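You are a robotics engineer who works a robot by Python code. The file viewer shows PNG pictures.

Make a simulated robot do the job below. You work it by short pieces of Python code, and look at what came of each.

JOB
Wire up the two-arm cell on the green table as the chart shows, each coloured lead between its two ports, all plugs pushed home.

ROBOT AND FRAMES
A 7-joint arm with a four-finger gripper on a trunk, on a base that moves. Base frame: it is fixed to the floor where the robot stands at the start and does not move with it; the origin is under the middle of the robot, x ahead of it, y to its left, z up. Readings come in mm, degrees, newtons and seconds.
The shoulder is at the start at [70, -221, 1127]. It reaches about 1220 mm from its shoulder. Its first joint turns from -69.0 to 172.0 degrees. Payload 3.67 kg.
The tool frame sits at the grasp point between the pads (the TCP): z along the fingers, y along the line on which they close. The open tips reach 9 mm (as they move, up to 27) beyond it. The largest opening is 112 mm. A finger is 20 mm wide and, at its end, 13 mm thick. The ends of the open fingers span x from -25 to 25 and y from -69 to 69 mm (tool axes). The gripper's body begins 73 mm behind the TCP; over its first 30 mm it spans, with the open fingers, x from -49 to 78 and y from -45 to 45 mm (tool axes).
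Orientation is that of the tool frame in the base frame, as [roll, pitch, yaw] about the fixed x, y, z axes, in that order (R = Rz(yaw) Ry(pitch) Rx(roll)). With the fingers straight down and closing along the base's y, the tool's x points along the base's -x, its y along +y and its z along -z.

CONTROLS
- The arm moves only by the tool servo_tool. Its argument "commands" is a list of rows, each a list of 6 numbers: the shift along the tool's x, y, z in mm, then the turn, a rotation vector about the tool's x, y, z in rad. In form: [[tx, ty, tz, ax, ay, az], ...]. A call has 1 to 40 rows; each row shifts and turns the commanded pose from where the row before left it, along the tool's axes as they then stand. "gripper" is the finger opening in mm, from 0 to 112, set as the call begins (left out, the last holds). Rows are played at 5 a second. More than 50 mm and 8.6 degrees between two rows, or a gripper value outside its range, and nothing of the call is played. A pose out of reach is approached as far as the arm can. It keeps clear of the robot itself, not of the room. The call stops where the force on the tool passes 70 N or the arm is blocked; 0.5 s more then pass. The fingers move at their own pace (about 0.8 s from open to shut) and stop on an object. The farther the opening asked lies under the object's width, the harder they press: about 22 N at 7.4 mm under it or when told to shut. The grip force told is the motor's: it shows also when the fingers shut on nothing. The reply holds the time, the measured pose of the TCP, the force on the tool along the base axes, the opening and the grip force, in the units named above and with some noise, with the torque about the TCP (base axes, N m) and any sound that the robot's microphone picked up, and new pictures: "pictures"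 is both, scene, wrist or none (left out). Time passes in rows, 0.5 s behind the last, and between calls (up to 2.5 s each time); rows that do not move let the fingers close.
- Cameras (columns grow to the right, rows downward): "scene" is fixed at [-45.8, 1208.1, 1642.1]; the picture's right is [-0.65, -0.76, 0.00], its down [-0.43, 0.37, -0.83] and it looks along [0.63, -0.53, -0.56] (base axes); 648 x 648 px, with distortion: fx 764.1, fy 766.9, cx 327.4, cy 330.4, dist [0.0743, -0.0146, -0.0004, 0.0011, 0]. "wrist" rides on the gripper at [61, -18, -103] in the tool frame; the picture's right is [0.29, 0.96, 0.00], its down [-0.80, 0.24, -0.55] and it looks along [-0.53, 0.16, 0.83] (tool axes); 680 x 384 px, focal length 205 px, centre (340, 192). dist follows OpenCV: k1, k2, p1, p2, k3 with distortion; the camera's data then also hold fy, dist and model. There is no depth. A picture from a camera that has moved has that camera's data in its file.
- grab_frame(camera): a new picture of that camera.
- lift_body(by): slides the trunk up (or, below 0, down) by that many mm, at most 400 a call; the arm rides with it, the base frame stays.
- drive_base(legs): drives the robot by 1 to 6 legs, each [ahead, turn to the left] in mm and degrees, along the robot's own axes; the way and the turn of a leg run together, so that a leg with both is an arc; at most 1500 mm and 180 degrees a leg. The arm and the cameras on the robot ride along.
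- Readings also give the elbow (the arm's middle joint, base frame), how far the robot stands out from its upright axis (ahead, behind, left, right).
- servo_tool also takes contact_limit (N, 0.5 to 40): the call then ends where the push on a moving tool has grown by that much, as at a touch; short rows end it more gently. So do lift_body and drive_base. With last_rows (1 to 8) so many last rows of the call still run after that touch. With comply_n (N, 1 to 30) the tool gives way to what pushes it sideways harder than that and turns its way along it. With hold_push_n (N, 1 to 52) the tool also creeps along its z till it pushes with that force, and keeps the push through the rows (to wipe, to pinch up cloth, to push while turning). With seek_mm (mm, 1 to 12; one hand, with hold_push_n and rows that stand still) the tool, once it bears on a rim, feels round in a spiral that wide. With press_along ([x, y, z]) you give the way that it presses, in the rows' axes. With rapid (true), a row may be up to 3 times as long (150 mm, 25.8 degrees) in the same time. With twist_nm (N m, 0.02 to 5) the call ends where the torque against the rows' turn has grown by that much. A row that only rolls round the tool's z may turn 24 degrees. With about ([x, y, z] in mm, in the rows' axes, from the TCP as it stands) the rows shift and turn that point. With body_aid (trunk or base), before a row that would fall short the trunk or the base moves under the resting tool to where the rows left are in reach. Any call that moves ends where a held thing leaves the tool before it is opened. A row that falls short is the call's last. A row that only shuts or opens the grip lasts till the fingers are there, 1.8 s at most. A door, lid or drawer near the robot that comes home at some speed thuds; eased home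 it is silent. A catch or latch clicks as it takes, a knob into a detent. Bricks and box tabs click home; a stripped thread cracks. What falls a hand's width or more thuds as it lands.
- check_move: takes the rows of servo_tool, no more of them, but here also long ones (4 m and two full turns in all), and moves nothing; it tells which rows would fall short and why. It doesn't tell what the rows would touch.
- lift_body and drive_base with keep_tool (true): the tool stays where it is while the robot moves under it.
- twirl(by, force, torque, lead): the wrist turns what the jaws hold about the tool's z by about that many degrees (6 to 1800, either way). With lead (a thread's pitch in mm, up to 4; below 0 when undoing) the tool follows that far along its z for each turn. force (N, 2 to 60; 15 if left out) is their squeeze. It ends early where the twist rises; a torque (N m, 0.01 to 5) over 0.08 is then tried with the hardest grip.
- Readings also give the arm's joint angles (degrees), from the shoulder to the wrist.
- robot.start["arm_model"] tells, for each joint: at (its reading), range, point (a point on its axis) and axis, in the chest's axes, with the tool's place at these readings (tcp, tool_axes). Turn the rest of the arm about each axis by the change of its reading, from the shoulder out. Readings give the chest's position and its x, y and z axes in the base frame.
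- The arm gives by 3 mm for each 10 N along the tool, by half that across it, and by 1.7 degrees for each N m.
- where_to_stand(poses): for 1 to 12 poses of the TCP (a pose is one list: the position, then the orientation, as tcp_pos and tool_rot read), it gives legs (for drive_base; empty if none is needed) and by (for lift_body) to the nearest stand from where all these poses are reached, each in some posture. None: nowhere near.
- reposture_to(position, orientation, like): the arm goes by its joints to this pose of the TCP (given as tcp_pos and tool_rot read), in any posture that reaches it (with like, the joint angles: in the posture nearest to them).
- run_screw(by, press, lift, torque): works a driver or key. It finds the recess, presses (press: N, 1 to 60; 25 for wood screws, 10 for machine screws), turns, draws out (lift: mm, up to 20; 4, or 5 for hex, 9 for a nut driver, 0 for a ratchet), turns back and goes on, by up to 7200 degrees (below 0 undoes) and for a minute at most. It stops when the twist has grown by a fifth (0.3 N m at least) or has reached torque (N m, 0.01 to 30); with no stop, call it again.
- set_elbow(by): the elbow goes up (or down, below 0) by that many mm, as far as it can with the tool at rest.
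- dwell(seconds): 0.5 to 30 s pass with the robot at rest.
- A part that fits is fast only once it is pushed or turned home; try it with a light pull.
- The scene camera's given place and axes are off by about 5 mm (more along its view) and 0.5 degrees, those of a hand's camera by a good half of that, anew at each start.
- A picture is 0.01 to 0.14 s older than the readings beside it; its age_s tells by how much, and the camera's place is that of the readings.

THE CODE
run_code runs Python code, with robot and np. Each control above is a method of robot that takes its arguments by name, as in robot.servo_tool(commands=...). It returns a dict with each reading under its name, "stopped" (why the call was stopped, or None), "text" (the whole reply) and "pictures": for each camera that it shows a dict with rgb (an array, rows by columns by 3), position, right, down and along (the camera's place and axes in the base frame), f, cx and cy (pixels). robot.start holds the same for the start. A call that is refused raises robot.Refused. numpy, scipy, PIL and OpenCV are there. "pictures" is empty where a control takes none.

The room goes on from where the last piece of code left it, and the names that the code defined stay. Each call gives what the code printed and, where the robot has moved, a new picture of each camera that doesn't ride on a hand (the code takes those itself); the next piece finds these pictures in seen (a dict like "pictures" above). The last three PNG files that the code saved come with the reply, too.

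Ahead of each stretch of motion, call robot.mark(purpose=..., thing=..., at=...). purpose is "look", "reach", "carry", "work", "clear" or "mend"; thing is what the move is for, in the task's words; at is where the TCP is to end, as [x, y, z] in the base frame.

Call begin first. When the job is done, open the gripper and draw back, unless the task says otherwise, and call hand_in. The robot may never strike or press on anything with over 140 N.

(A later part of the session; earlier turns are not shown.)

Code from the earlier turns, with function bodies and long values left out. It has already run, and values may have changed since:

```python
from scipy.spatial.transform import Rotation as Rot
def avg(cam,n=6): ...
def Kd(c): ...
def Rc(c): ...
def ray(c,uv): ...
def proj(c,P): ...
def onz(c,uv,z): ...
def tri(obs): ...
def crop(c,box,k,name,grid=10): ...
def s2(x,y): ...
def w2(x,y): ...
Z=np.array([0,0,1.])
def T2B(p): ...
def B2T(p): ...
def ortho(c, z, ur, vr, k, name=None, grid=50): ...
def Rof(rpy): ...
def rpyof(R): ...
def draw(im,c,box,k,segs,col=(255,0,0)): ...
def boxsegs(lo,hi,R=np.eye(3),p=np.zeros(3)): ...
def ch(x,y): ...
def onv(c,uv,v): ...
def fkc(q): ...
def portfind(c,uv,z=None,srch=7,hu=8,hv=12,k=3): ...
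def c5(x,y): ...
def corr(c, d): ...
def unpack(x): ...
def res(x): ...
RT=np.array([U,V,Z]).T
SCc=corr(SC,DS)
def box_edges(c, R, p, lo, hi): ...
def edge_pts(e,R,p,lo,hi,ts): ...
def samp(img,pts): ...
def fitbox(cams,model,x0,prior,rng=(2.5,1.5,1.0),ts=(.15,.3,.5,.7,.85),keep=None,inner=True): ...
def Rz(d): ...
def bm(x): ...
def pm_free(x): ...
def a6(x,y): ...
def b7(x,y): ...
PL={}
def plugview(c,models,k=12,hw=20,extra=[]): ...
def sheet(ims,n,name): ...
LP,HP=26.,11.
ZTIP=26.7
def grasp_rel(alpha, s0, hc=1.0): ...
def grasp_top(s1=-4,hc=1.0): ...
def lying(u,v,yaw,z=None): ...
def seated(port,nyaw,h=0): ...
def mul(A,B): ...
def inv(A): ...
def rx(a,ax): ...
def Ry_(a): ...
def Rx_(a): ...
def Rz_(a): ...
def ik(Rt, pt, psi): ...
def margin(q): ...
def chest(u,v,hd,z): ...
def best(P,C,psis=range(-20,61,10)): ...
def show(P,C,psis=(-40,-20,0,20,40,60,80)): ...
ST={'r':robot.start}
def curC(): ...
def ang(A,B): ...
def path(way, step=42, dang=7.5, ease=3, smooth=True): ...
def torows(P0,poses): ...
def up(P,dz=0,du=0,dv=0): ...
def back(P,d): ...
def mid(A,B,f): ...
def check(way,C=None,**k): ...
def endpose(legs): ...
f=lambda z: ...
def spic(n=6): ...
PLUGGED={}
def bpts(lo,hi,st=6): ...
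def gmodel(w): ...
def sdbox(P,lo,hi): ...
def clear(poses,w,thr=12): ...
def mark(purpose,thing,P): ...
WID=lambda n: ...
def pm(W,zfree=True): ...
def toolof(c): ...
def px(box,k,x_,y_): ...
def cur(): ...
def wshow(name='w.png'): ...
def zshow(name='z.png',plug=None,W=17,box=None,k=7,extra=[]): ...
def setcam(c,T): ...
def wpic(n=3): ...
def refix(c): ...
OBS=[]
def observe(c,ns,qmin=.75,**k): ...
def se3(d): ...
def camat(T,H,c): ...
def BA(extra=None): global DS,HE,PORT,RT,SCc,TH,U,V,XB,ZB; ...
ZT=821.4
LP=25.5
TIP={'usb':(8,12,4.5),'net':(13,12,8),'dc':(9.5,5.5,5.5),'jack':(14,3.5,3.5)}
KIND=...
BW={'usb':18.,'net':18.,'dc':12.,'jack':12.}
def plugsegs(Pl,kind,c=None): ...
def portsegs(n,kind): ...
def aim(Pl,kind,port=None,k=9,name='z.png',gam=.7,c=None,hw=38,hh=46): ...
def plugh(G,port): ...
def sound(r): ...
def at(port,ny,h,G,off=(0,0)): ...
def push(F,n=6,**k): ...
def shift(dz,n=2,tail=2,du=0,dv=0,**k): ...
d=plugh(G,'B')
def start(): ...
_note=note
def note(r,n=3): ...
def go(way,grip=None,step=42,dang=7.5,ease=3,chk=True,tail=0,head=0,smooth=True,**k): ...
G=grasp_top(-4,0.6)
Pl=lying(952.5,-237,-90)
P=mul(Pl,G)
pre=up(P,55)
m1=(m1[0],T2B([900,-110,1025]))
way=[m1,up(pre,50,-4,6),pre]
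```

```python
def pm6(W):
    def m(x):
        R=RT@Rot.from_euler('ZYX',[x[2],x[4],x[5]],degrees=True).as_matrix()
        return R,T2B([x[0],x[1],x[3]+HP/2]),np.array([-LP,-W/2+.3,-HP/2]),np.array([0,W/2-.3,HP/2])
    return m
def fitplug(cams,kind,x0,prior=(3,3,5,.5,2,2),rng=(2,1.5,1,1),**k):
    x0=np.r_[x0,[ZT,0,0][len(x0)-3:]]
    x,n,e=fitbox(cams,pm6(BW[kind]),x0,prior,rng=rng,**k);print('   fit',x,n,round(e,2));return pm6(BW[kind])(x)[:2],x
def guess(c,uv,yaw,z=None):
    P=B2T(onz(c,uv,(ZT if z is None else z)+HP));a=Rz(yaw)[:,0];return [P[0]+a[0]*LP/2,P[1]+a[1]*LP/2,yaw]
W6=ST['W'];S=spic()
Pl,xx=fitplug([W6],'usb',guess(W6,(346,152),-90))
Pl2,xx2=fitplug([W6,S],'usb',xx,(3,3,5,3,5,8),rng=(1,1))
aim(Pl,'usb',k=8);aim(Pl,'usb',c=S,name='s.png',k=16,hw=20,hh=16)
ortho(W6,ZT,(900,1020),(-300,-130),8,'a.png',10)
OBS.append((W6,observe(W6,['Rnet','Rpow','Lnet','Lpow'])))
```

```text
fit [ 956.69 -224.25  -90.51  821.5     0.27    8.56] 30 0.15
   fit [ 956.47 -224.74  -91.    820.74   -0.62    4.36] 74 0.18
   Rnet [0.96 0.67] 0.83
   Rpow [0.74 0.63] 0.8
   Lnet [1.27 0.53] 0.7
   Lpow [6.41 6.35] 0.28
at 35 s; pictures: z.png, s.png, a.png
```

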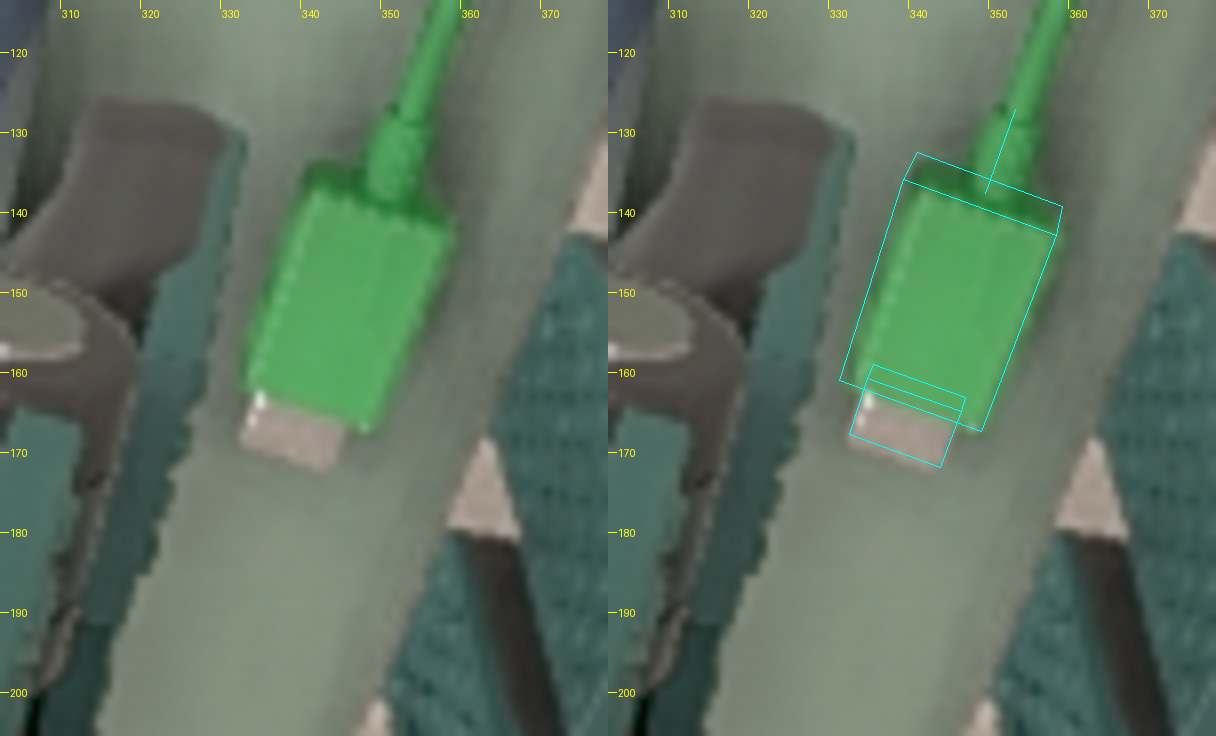

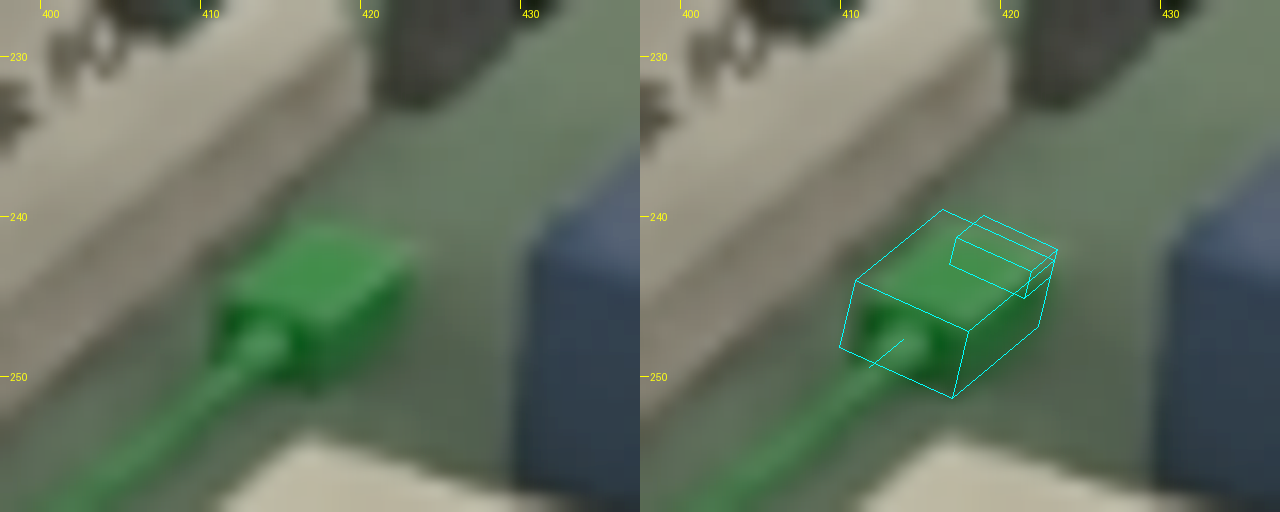

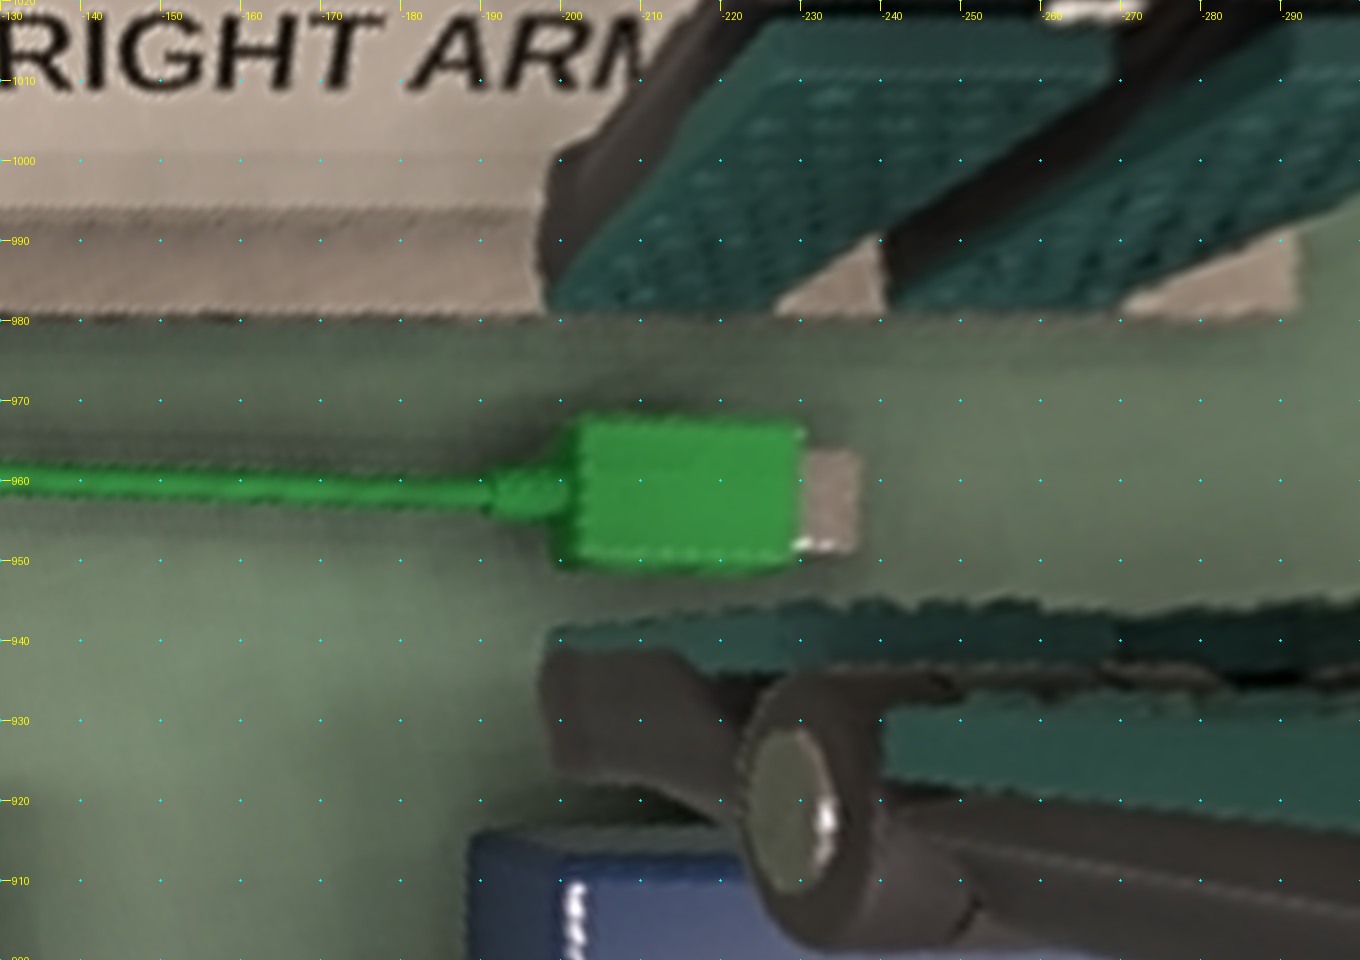

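```python
G=grasp_top(-4,2.5);P=mul(lying(955.5,-224.3,-90.5),G)
r=go([up(P,22),P],grip=24,step=12,contact_limit=4,tail=1)
aim(Pl,'usb',k=8)
```

```text
t 38.5 tcpT [ 956.28 -194.64  852.2 ] F [-0.1   0.03 -0.9 ] M [-0.03 -0.01 -0.01] open 24.1 gf 0.1 q [110  23 -15  62   9 -47  63] stop stopped in row 8: the force on the tool changed by as much as was asked; the commanded pose now lies on the row's line, as far along as the tool got ["stopped in row 8: the force on the tool changed by as much as was asked; the commanded pose now lies on the row's line, as far along as the tool got"]
   rows 8 err [0.53 0.66 1.6 ] [-0.1   0.4  -0.24]
at 38 s; pictures: scene, z.png
```

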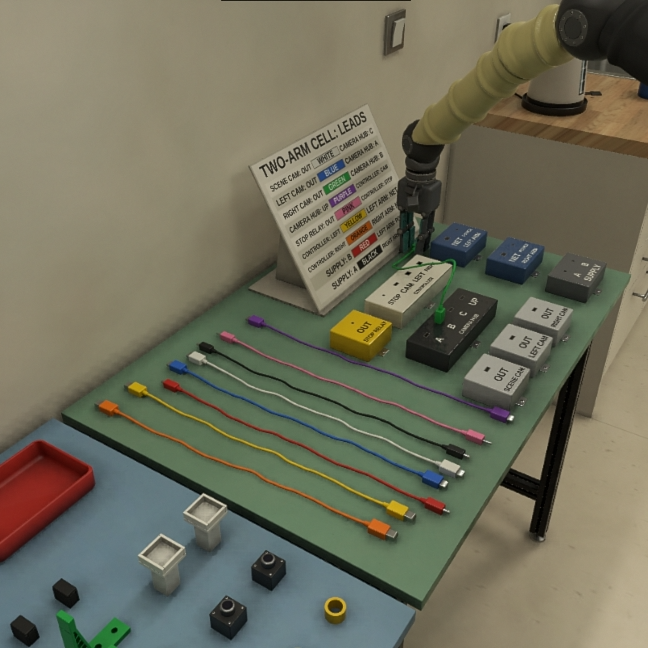

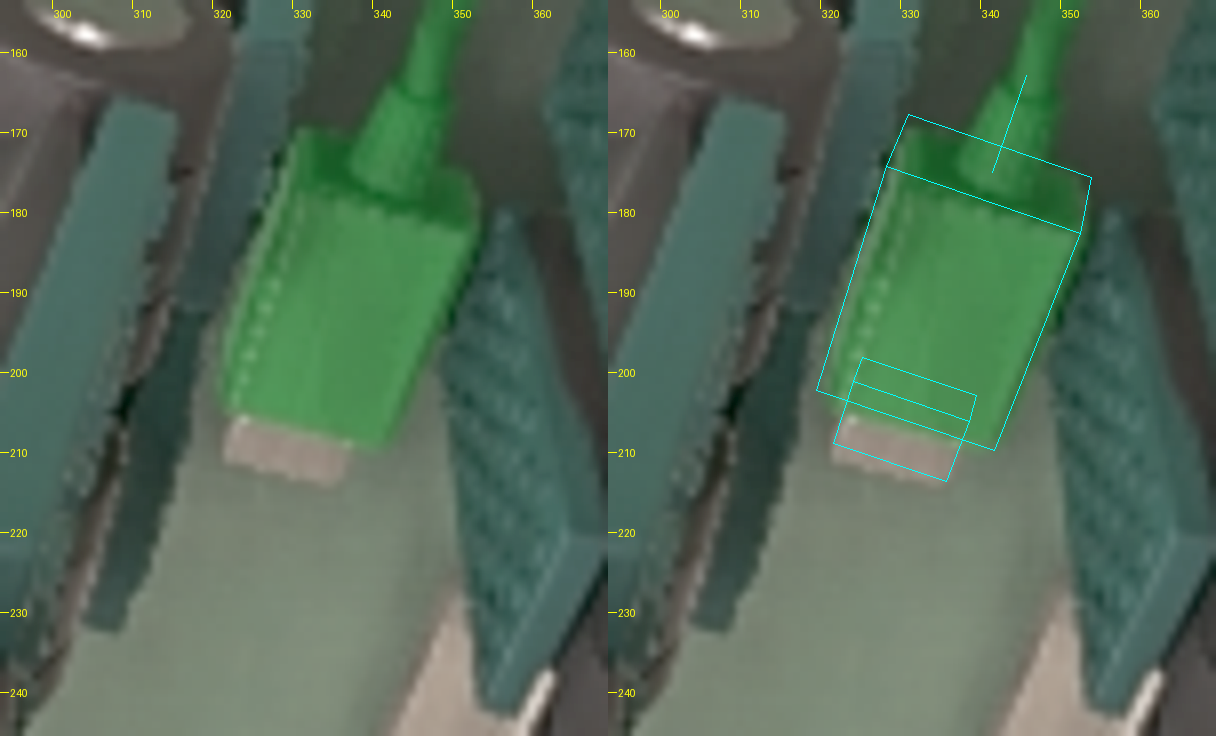

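```python
W7=ST['W']
Pl,xx=fitplug([W7],'usb',(956.7,-224.5,-90.5),(2,2,3,.01,.01,.01),rng=(1.5,1,1))
Gm=mul(inv(Pl),cur());print('lead corner',Gm[1]+Gm[0]@[-25,0,ZTIP])
c_=Gm[1]+Gm[0]@[-25,0,ZTIP];G=grasp_top(c_[0],c_[2]+HP/2)
note(robot.servo_tool(commands=[[0.]*6]*2,gripper=0))
aim(mul(cur(),inv(G)),'usb',k=8,name='z0.png')
A=cur();P=at('rcam',180,21,G)
m1=up(A,60,-3);m2=mid(A,P,.15);m2=(m2[0],T2B([915,-195,990]));m3=mid(A,P,.62);m3=(m3[0],T2B([745,-140,1000]));m4=up(P,32,6,-8)
way=[m1,m2,m3,m4,P]
print(clear(path([A]+way),18,15))
if ST['r']['opening']>15:
    mark('carry','green lead to RIGHT CAM OUT',at('rcam',180,0,G))
    go(way,step=38,dang=7)
    wshow();aim(mul(cur(),inv(G)),'usb','rcam')
```

```text
fit [ 956.78 -225.21  -91.19  821.4     0.      0.  ] 36 0.16
lead corner [-5.74 -0.68 -1.57]
t 39.2 tcpT [ 956.55 -195.14  852.4 ] F [ 0.5  -0.77  0.9 ] M [-0.01 -0.04 -0.03] open 18.5 gf 21.7 q [110  23 -15  61   9 -47  63] stop None ['mean force: [0.37, -0.33, 0.72]']
{('finger', 'lip'): 8.6, ('finger', 'chart'): 8.6}
t 45.3 tcpT [605.02 -51.11 909.8 ] F [-0.31 -0.33  0.2 ] M [-0.01 -0.01 -0.02] open 18.0 gf 22.4 q [116  68  -4 134 125 -91 -39] stop None []
   rows 22 err [-1.86  0.79 -1.9 ] [-0.05 -0.1  -0.17]
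at 46 s; pictures: scene, z0.png, w.png, z.png
```

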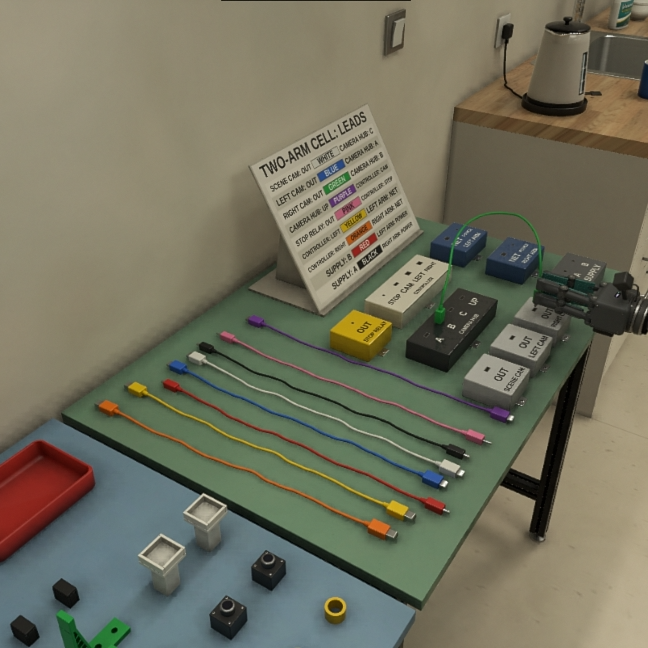

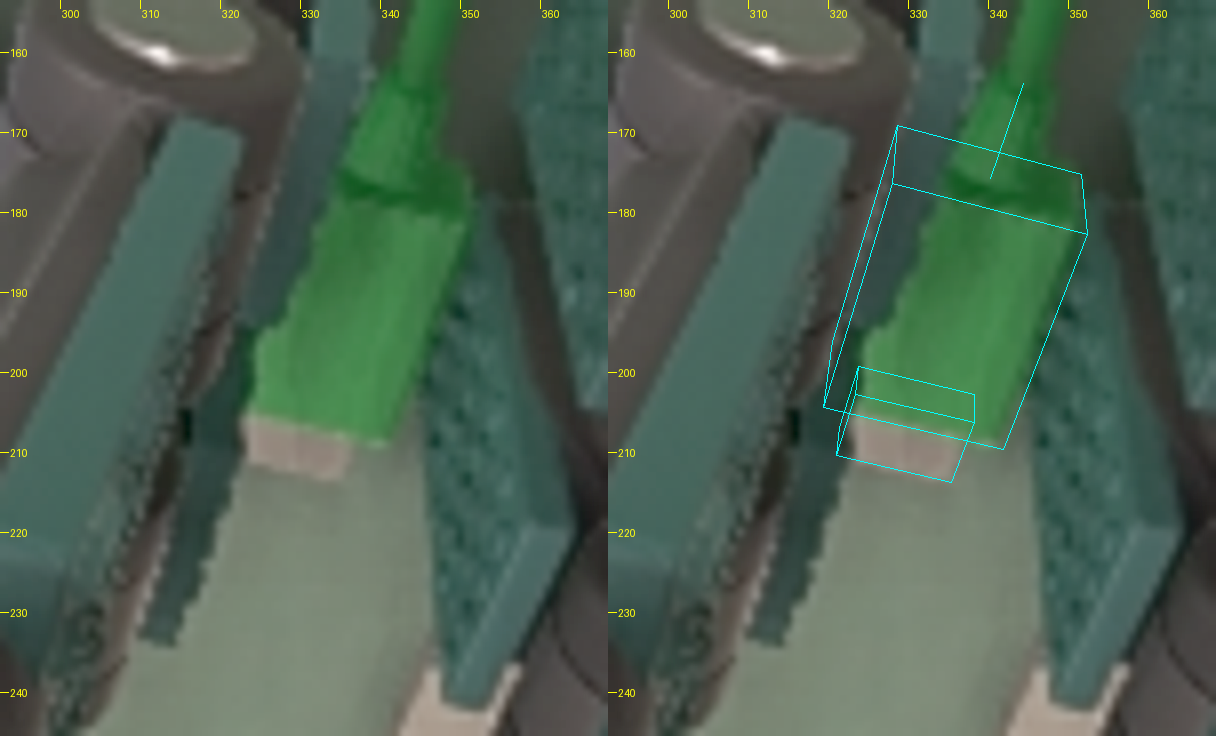

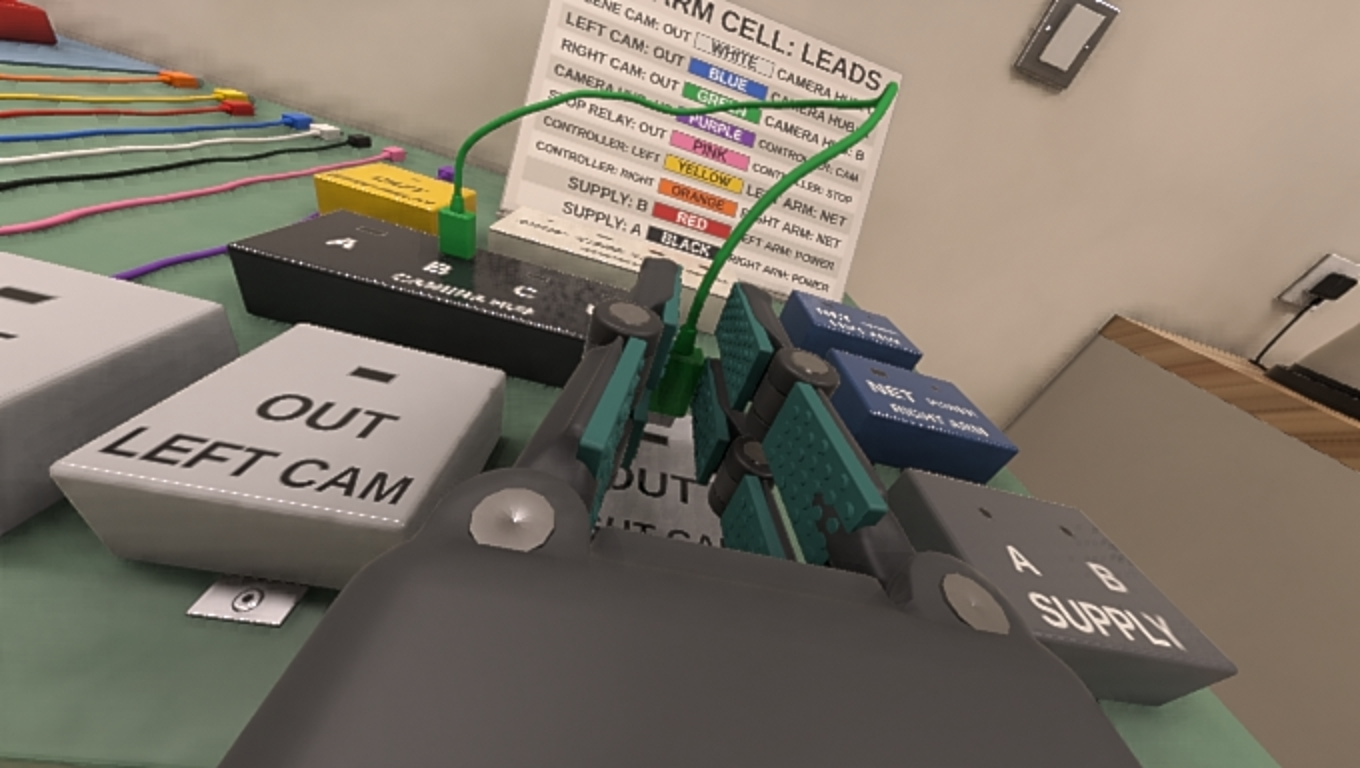

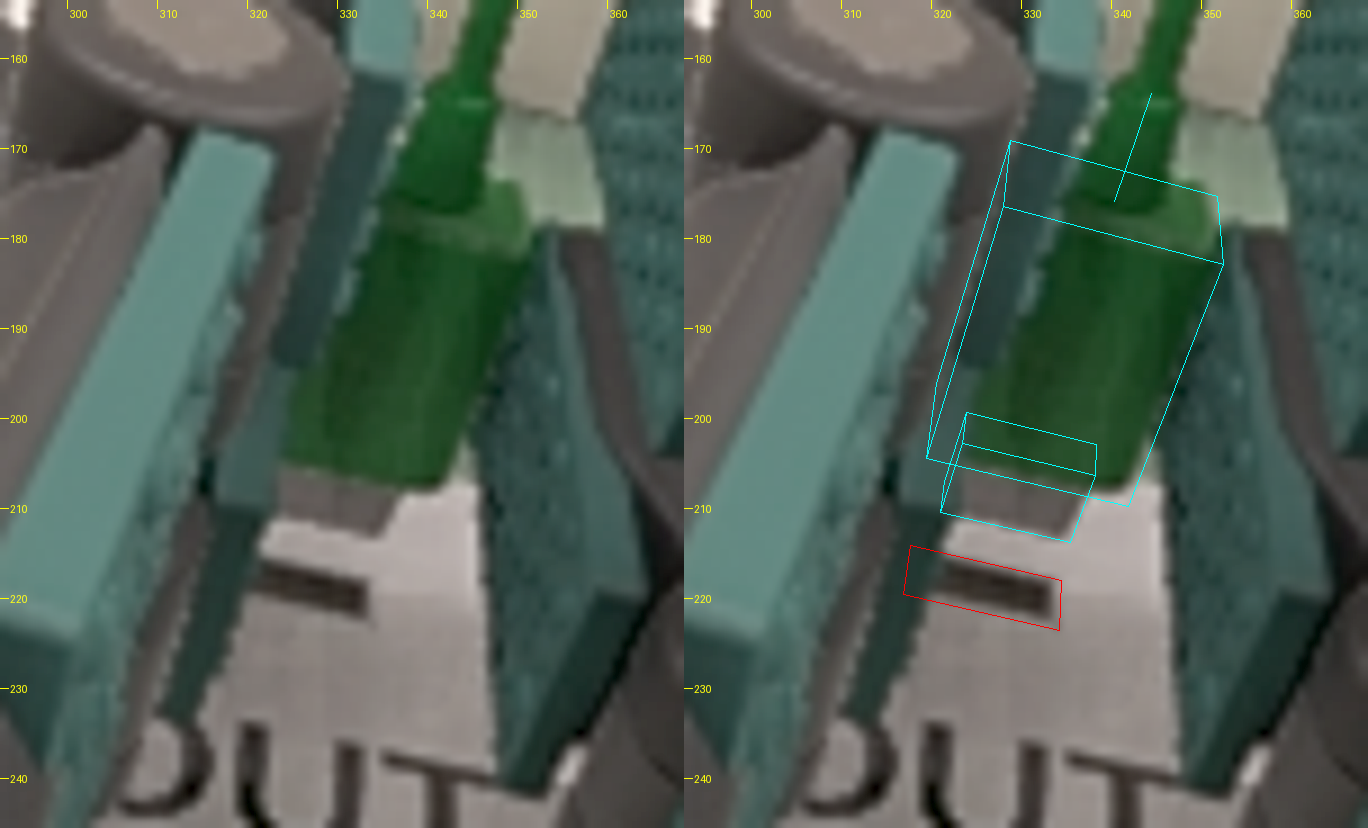

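```python
def insert(port,ny,G,kind,off=(0,0),F=16,thing=''):
    tl=TIP[kind][0]
    mark('work',thing,at(port,ny,0,G,off))
    r=go([at(port,ny,tl+4,G,off),at(port,ny,0,G,off)],step=3,ease=0,smooth=False,contact_limit=6)
    d=plugh(G,port)
    if d[2]>tl-2: print('ON THE RIM');return False
    r=push(F);d=plugh(G,port)
    return 'snap' in r['text'] or 'click' in r['text']
def pull(port,G,N=3):
    z=cur()[0][:,2]@Z;comp=z*z*.39+(1-z*z)*.2
    Fz=ST['r']['force'][2];h0=plugh(G,port)[2]
    r=shift((Fz+N)*comp,2,2);d=plugh(G,port);return d[2]-h0<1.5
ok=insert('rcam',180,G,'usb',(-.2,-.4),thing='green lead into RIGHT CAM OUT')
aim(mul(cur(),inv(G)),'usb','rcam')
if ok: print(pull('rcam',G))
```

```text
t 47.6 tcpT [607.09 -52.56 896.  ] F [-0.1   2.12 -1.2 ] M [0.05 0.05 0.07] open 18.0 gf 22.1 q [112  68  -1 133 124 -91 -39] stop stopped in row 7: the force on the tool changed by as much as was asked; the commanded pose now lies on the row's line, as far along as the tool got ["stopped in row 7: the force on the tool changed by as much as was asked; the commanded pose now lies on the row's line, as far along as the tool got"]
   rows 7 err [ 0.41 -0.27  5.3 ] [0.15 0.12 0.16]
   plug face rel. port [ 0.28 -0.52  5.35]
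t 49.0 tcpT [608.12 -52.24 891.7 ] F [-3.33  0.37 13.1 ] M [-0.02 -0.21  0.06] open 18.0 gf 21.7 q [110  68   1 132 124 -92 -38] stop None ['mean force: [-1.72, 0.16, 7.58]', 'heard: snap']
   plug face rel. port [ 1.67 -0.22  1.35]
   plug face rel. port [ 1.67 -0.22  1.35]
t 49.9 tcpT [608.34 -52.2  891.8 ] F [0.34 0.11 3.5 ] M [-0.08 -0.15  0.01] open 18.0 gf 21.2 q [110  68   0 132 124 -92 -39] stop None ['mean force: [0.22, -0.38, 3.64]']
   plug face rel. port [ 1.68 -0.24  1.27]
True
at 50 s; pictures: scene, z.png
```

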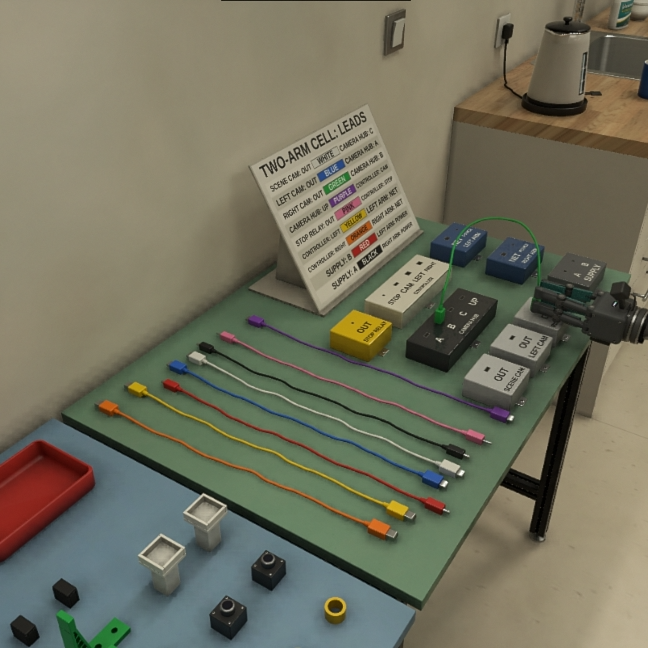

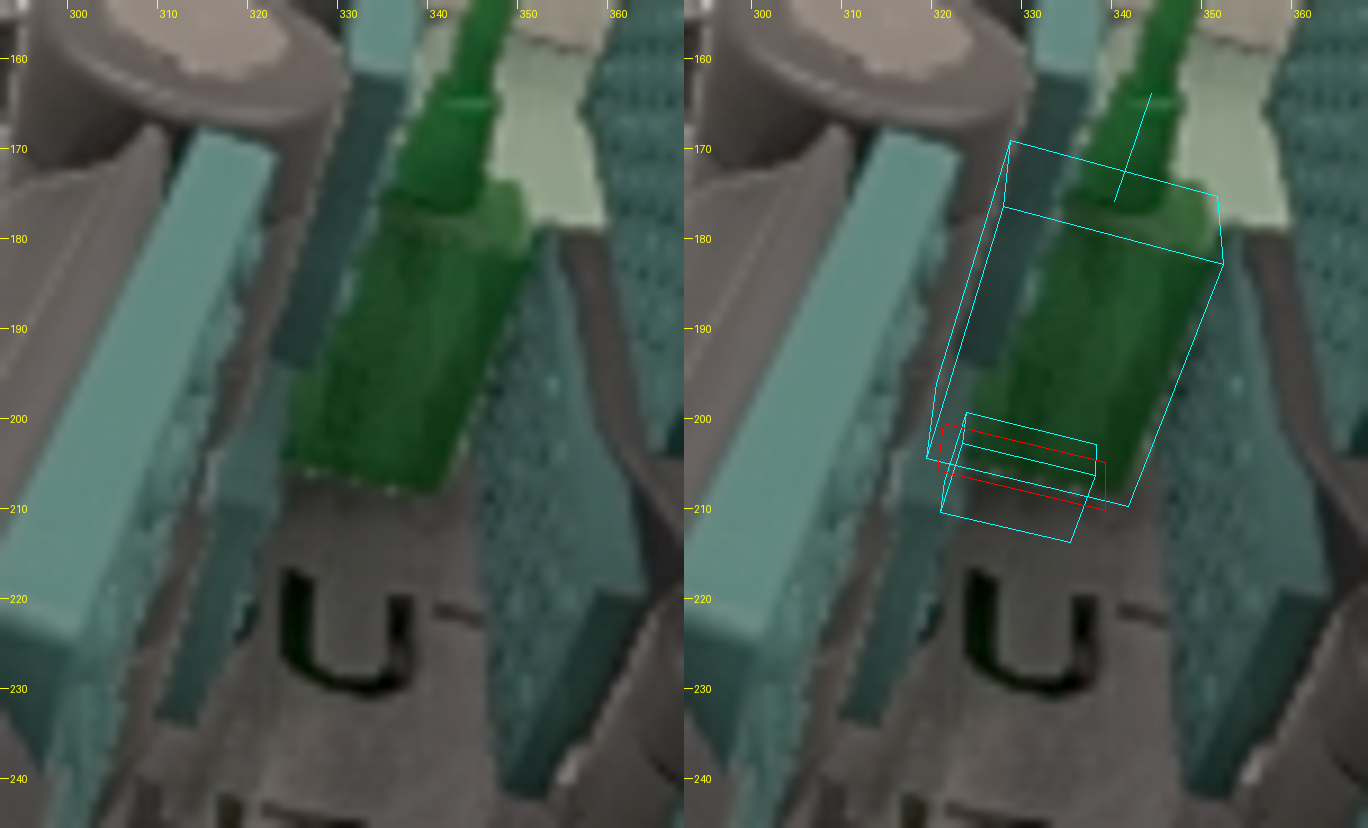

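```python
ZB=860.2
def pull(port,G,N=3):
    Fz=ST['r']['force'][2];h0=plugh(G,port)[2]
    r=shift((Fz+N)*.39,2,2);d=plugh(G,port);return d[2]-h0<1.5
print(pull('rcam',G));PLUGGED['rcam']='green'
S=spic()
for n in PL:
    if n.startswith('green'): continue
    x0_=list(PL[n][:3]);x0_[1]=347 if n=='black_f' else x0_[1];x0_[2]=round(x0_[2]/180)*180
    print(n,end='');_,xx=fitplug([SCc],KIND[n.split('_')[0]],x0_,(2,2,2,.01,.01,.01),rng=(1.5,1,1));PL[n]=xx
G=grasp_rel(72,-16.5,0.5);Pl=lying(*PL['black_n'][:3]);P=mul(Pl,G);pre=up(P,40,8)
def tool(u,v,z,yaw,pitch):
    # camera-up hand pointing to yaw (table frame), pitched down
    return RT@Rz(yaw)@grasp_rel(90-pitch,0)[0],T2B([u,v,z])
A=cur();way=[up(A,8,-45),tool(540,10,990,35,22),tool(560,170,1020,100,42),tool(600,310,965,160,30),pre]
print(clear(path([A]+way)[3:]+[P],24,15));print(check(way)[1]['text'])
```

```text
plug face rel. port [ 1.68 -0.24  1.03]
t 50.8 tcpT [608.3  -51.98 891.3 ] F [ 0.77  0.5  -6.9 ] M [ 0.02  0.1  -0.02] open 18.0 gf 22.0 q [112  68   0 132 124 -91 -39] stop None ['mean force: [1.1, 0.44, -4.78]']
   plug face rel. port [ 1.3  -0.02  0.26]
True
purple_n   fit [567.93 225.98 180.96 821.4    0.     0.  ] 38 0.09
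pink_n   fit [579.34 298.25 180.39 821.4    0.    -0.  ] 42 0.17
black_n   fit [590.68 343.5  180.86 821.4    0.     0.  ] 36 0.17
white_n   fit [582.54 381.59 180.1  821.4    0.     0.  ] 38 0.22
blue_n   fit [594.   414.76 181.2  821.4    0.     0.  ] 36 0.11
red_n   fit [568.25 458.81 182.67 821.4    0.     0.  ] 41 0.22
yellow_n   fit [607.94 495.38 181.08 821.4    0.     0.  ] 37 0.19
orange_n   fit [613.19 537.93 183.05 821.4   -0.     0.  ] 35 0.11
purple_f   fit [1084.8   227.28   -1.74  821.4    -0.      0.  ] 42 0.13
pink_f   fit [1096.64  298.98   -0.6   821.4    -0.     -0.  ] 38 0.31
black_f   fit [1107.21  344.93   -0.13  821.4    -0.      0.  ] 39 0.1
white_f   fit [1099.6   377.72   -2.84  821.4    -0.     -0.  ] 44 0.19
blue_f   fit [1110.39  416.7     0.36  821.4    -0.      0.  ] 42 0.11
red_f   fit [1084.99  461.29    0.59  821.4    -0.     -0.  ] 42 0.11
yellow_f   fit [1124.81  499.46   -1.17  821.4    -0.      0.  ] 44 0.14
orange_f   fit [1129.19  559.48   -0.44  821.4    -0.      0.  ] 44 0.21
{('finger', 'table'): 0.5, ('link', 'table'): 10.6, ('body', 'table'): 11.6}
every row is in reach
at 51 s; pictures: scene
```

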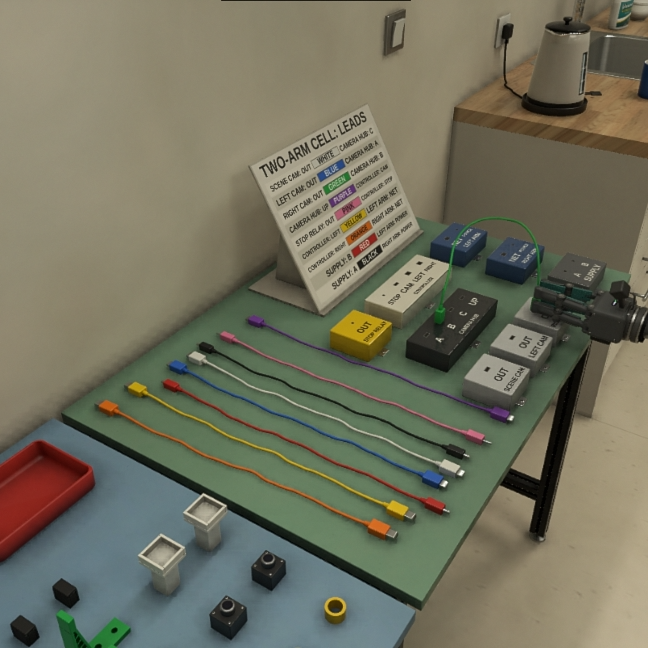

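```python
mark('clear','green lead',way[0])
go([up(A,8,-45)],grip=28,head=2,step=25,ease=2)
mark('reach','black lead',P)
go(way[1:],grip=23,step=46,dang=8.2)
wshow();aim(Pl,'dc',k=8)
```

```text
t 53.4 tcpT [563.09 -51.79 900.1 ] F [-0.41  0.02  0.1 ] M [-0.02  0.02  0.02] open 28.1 gf 0.2 q [115  71  -7 136 120 -93 -40] stop None []
   rows 5 err [-0.22  0.19  0.8 ] [ 0.1  -0.03 -0.04]
NOT MOVED 26 would fall short: row 5 (row 5: joint 4 at its end (1 is at the shoulder); short by 8.0 mm and 3.0 degrees; another posture of the arm reaches the last pose; with body_aid the robot looks for a place from which the rows are in reach)
at 53 s; pictures: scene, w.png, z.png
```

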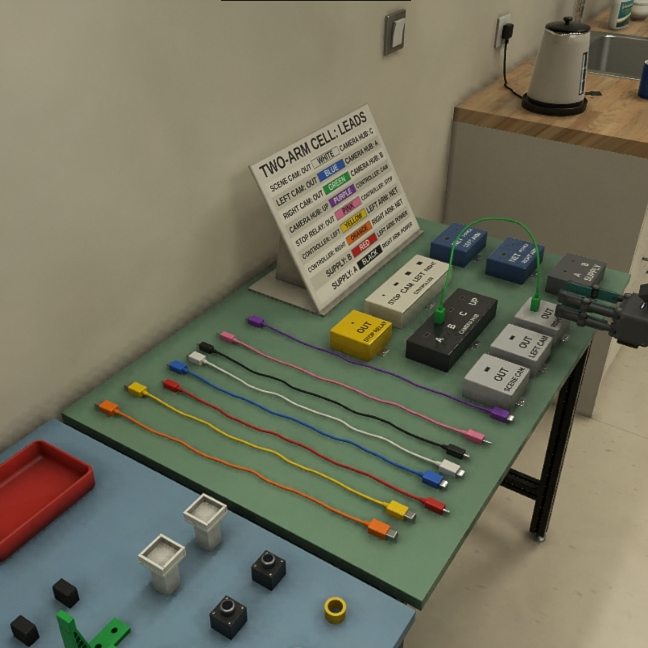

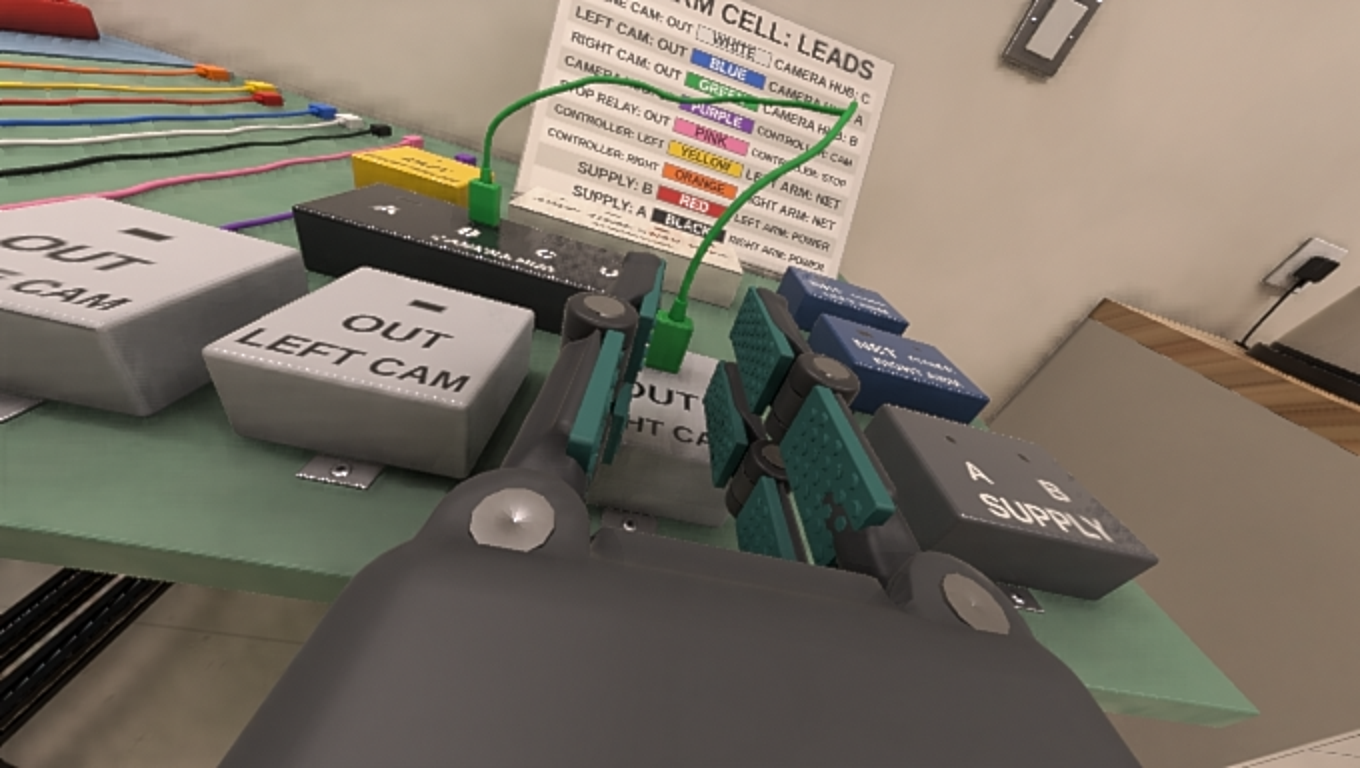

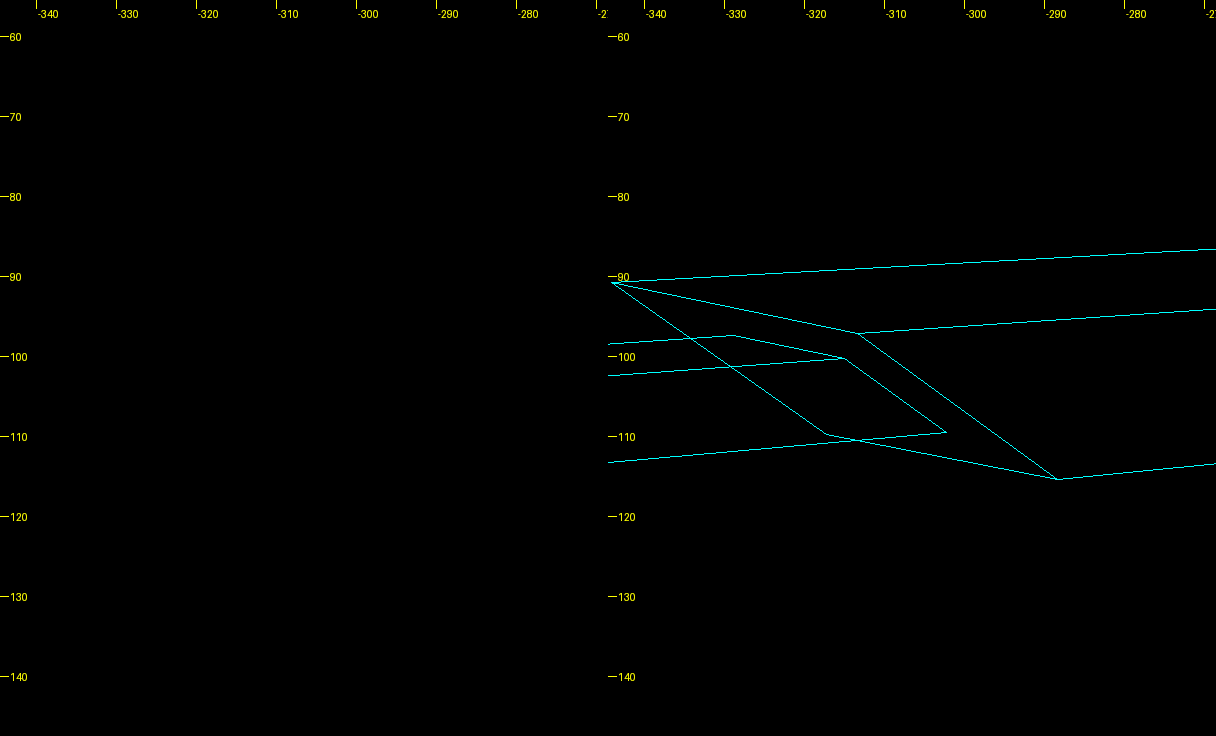

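```python
way=[tool(560,30,950,48,12),tool(565,180,1000,102,36),tool(600,310,965,160,30),pre]
print(clear(path([cur()]+way)+[P],24,15))
go(way,grip=23,step=46,dang=8.2)
wshow();aim(Pl,'dc',k=8)
```

```text
{('finger', 'table'): 0.5, ('link', 'table'): 10.6, ('body', 'table'): 11.6}
t 59.2 tcpT [633.08 343.03 892.7 ] F [0.5  0.27 0.7 ] M [ 0.02  0.04 -0.02] open 23.2 gf 0.1 q [109 -10   4  85  15 -95   7] stop None []
   rows 26 err [ 0.24 -0.98 -1.23] [ 0.1  -0.4   0.07]
at 59 s; pictures: scene, w.png, z.png
```

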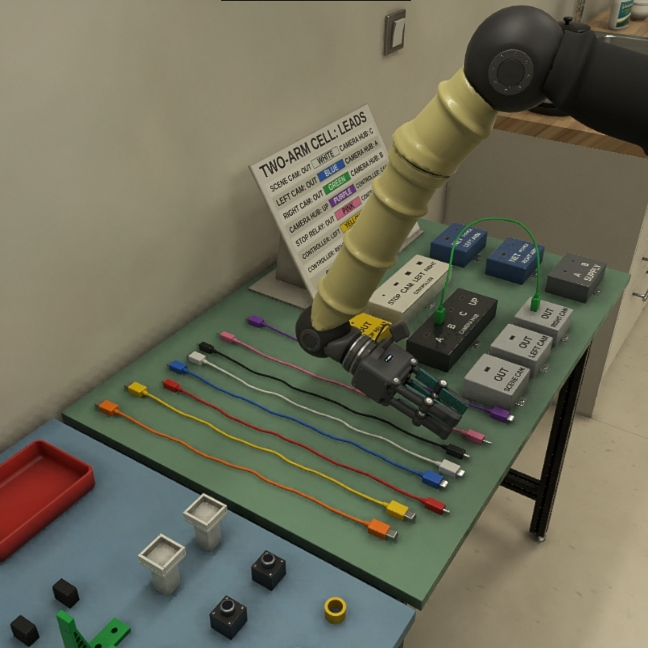

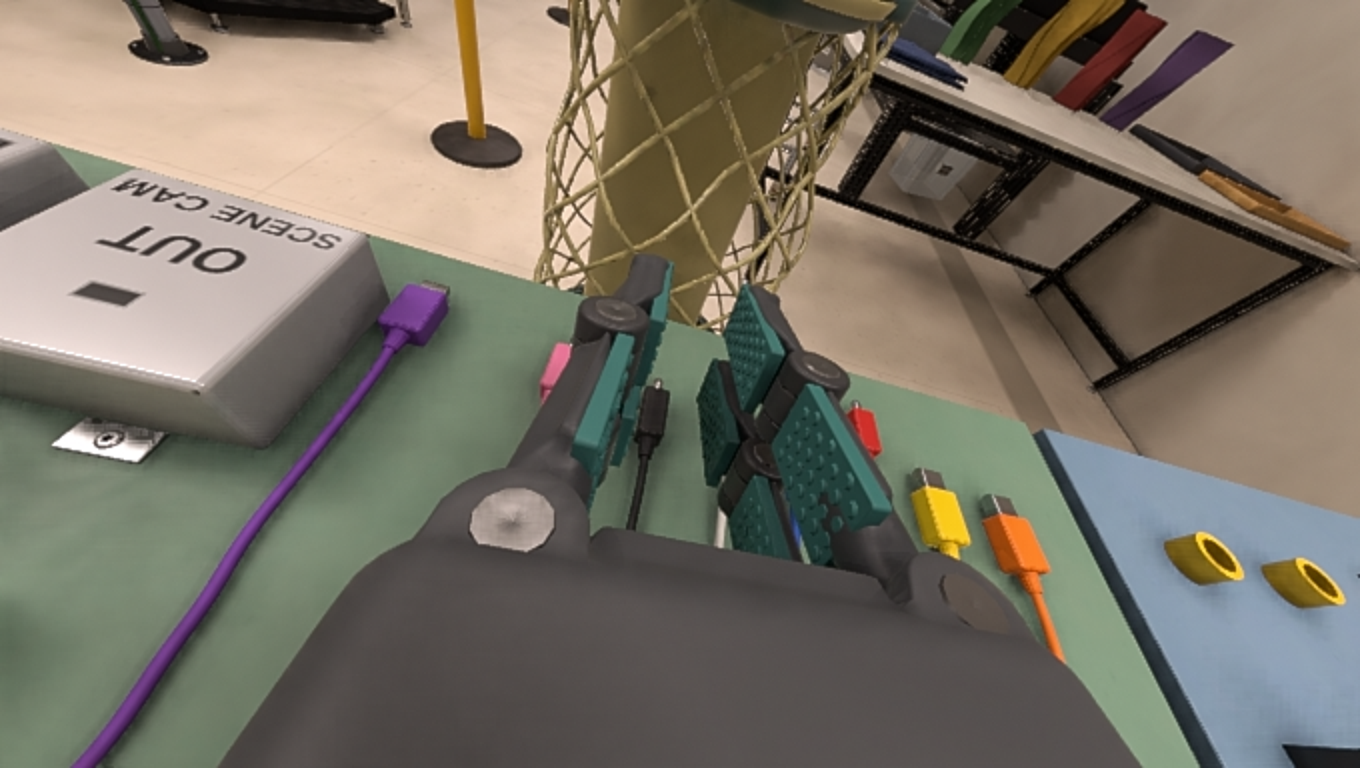

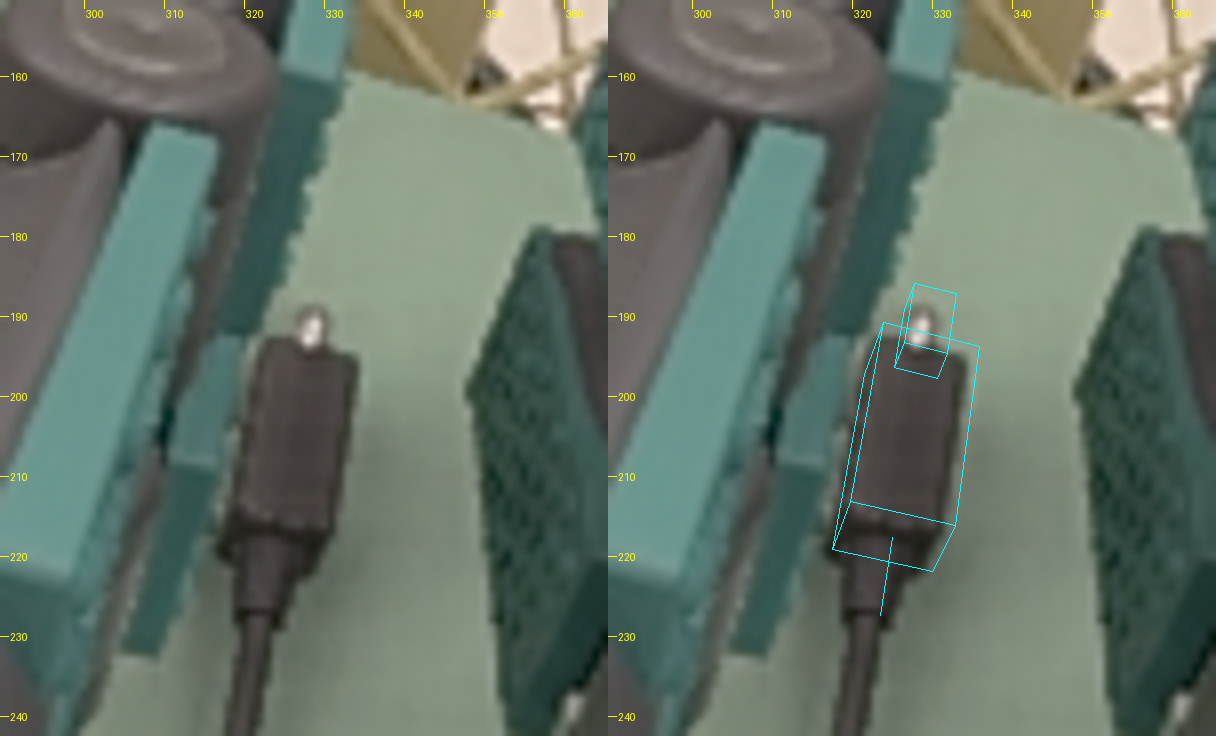

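```python
TIP['dc']=(9,4,4)
def descend(Pl,al,s0,hc=0.3,grip=None,lim=None,dz=0):
    G=grasp_rel(al,s0,hc) if al else grasp_top(s0,hc);P=mul(Pl,G)
    k={} if lim is None else dict(contact_limit=lim)
    return go([up(P,16),P],grip=grip,step=13,tail=2,**k)
def inhand(kind,x0,al,**k):
    Pl,xx=fitplug([ST['W']],kind,x0[:4],(2,2,3,.01,.01,.01),rng=(1.5,1,1),**k)
    Gm=mul(inv(Pl),cur());c_=Gm[1]+Gm[0]@[-25,0,ZTIP];print('   corner in plug frame',c_,'yaw off',np.degrees(np.arcsin(Gm[0][0,1])).round(1))
    aim(Pl,kind,k=7,name='z0.png')
    return (grasp_rel(al,c_[0],c_[2]+HP/2) if al else grasp_top(c_[0],c_[2]+HP/2)),c_
def shut():
    c=ST['cmd'];r=note(robot.servo_tool(commands=[[0.]*6]*2,gripper=0));ST['cmd']=c;return r
Pl,xx=fitplug([ST['W']],'dc',(592.3,344.8,180.9),(2,2,3,.01,.01,.01),rng=(1.5,1,1))
descend(Pl,72,-16.5)
G,c_=inhand('dc',xx,72)
if abs(c_[1])<3 and abs(c_[0]+16.5)<1.5 and c_[2]<-3.8:
    shut();aim(mul(cur(),inv(G)),'dc',k=7)
```

```text
fit [592.52 343.66 183.88 821.4    0.     0.  ] 28 0.2
t 61.4 tcpT [627.04 344.83 855.  ] F [-0.59  0.49  1.3 ] M [ 0.01  0.02 -0.02] open 23.2 gf 0.1 q [106  -9   7  82  10 -94   9] stop None ['mean force: [0.1, -0.03, 0.02]']
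   rows 8 err [ 0.43 -1.15  1.27] [ 0.16 -0.1   0.01]
   fit [592.12 342.67 183.52 821.4    0.     0.  ] 23 0.16
   corner in plug frame [-17.38   0.18  -3.96] yaw off 0.5
t 62.4 tcpT [627.3  344.65 854.8 ] F [ 0.25 -0.91  0.8 ] M [0.02 0.02 0.01] open 13.4 gf 21.5 q [105  -9   7  82  10 -94   9] stop None ['mean force: [0.05, -0.15, 0.46]']
at 62 s; pictures: scene, z0.png, z.png
```

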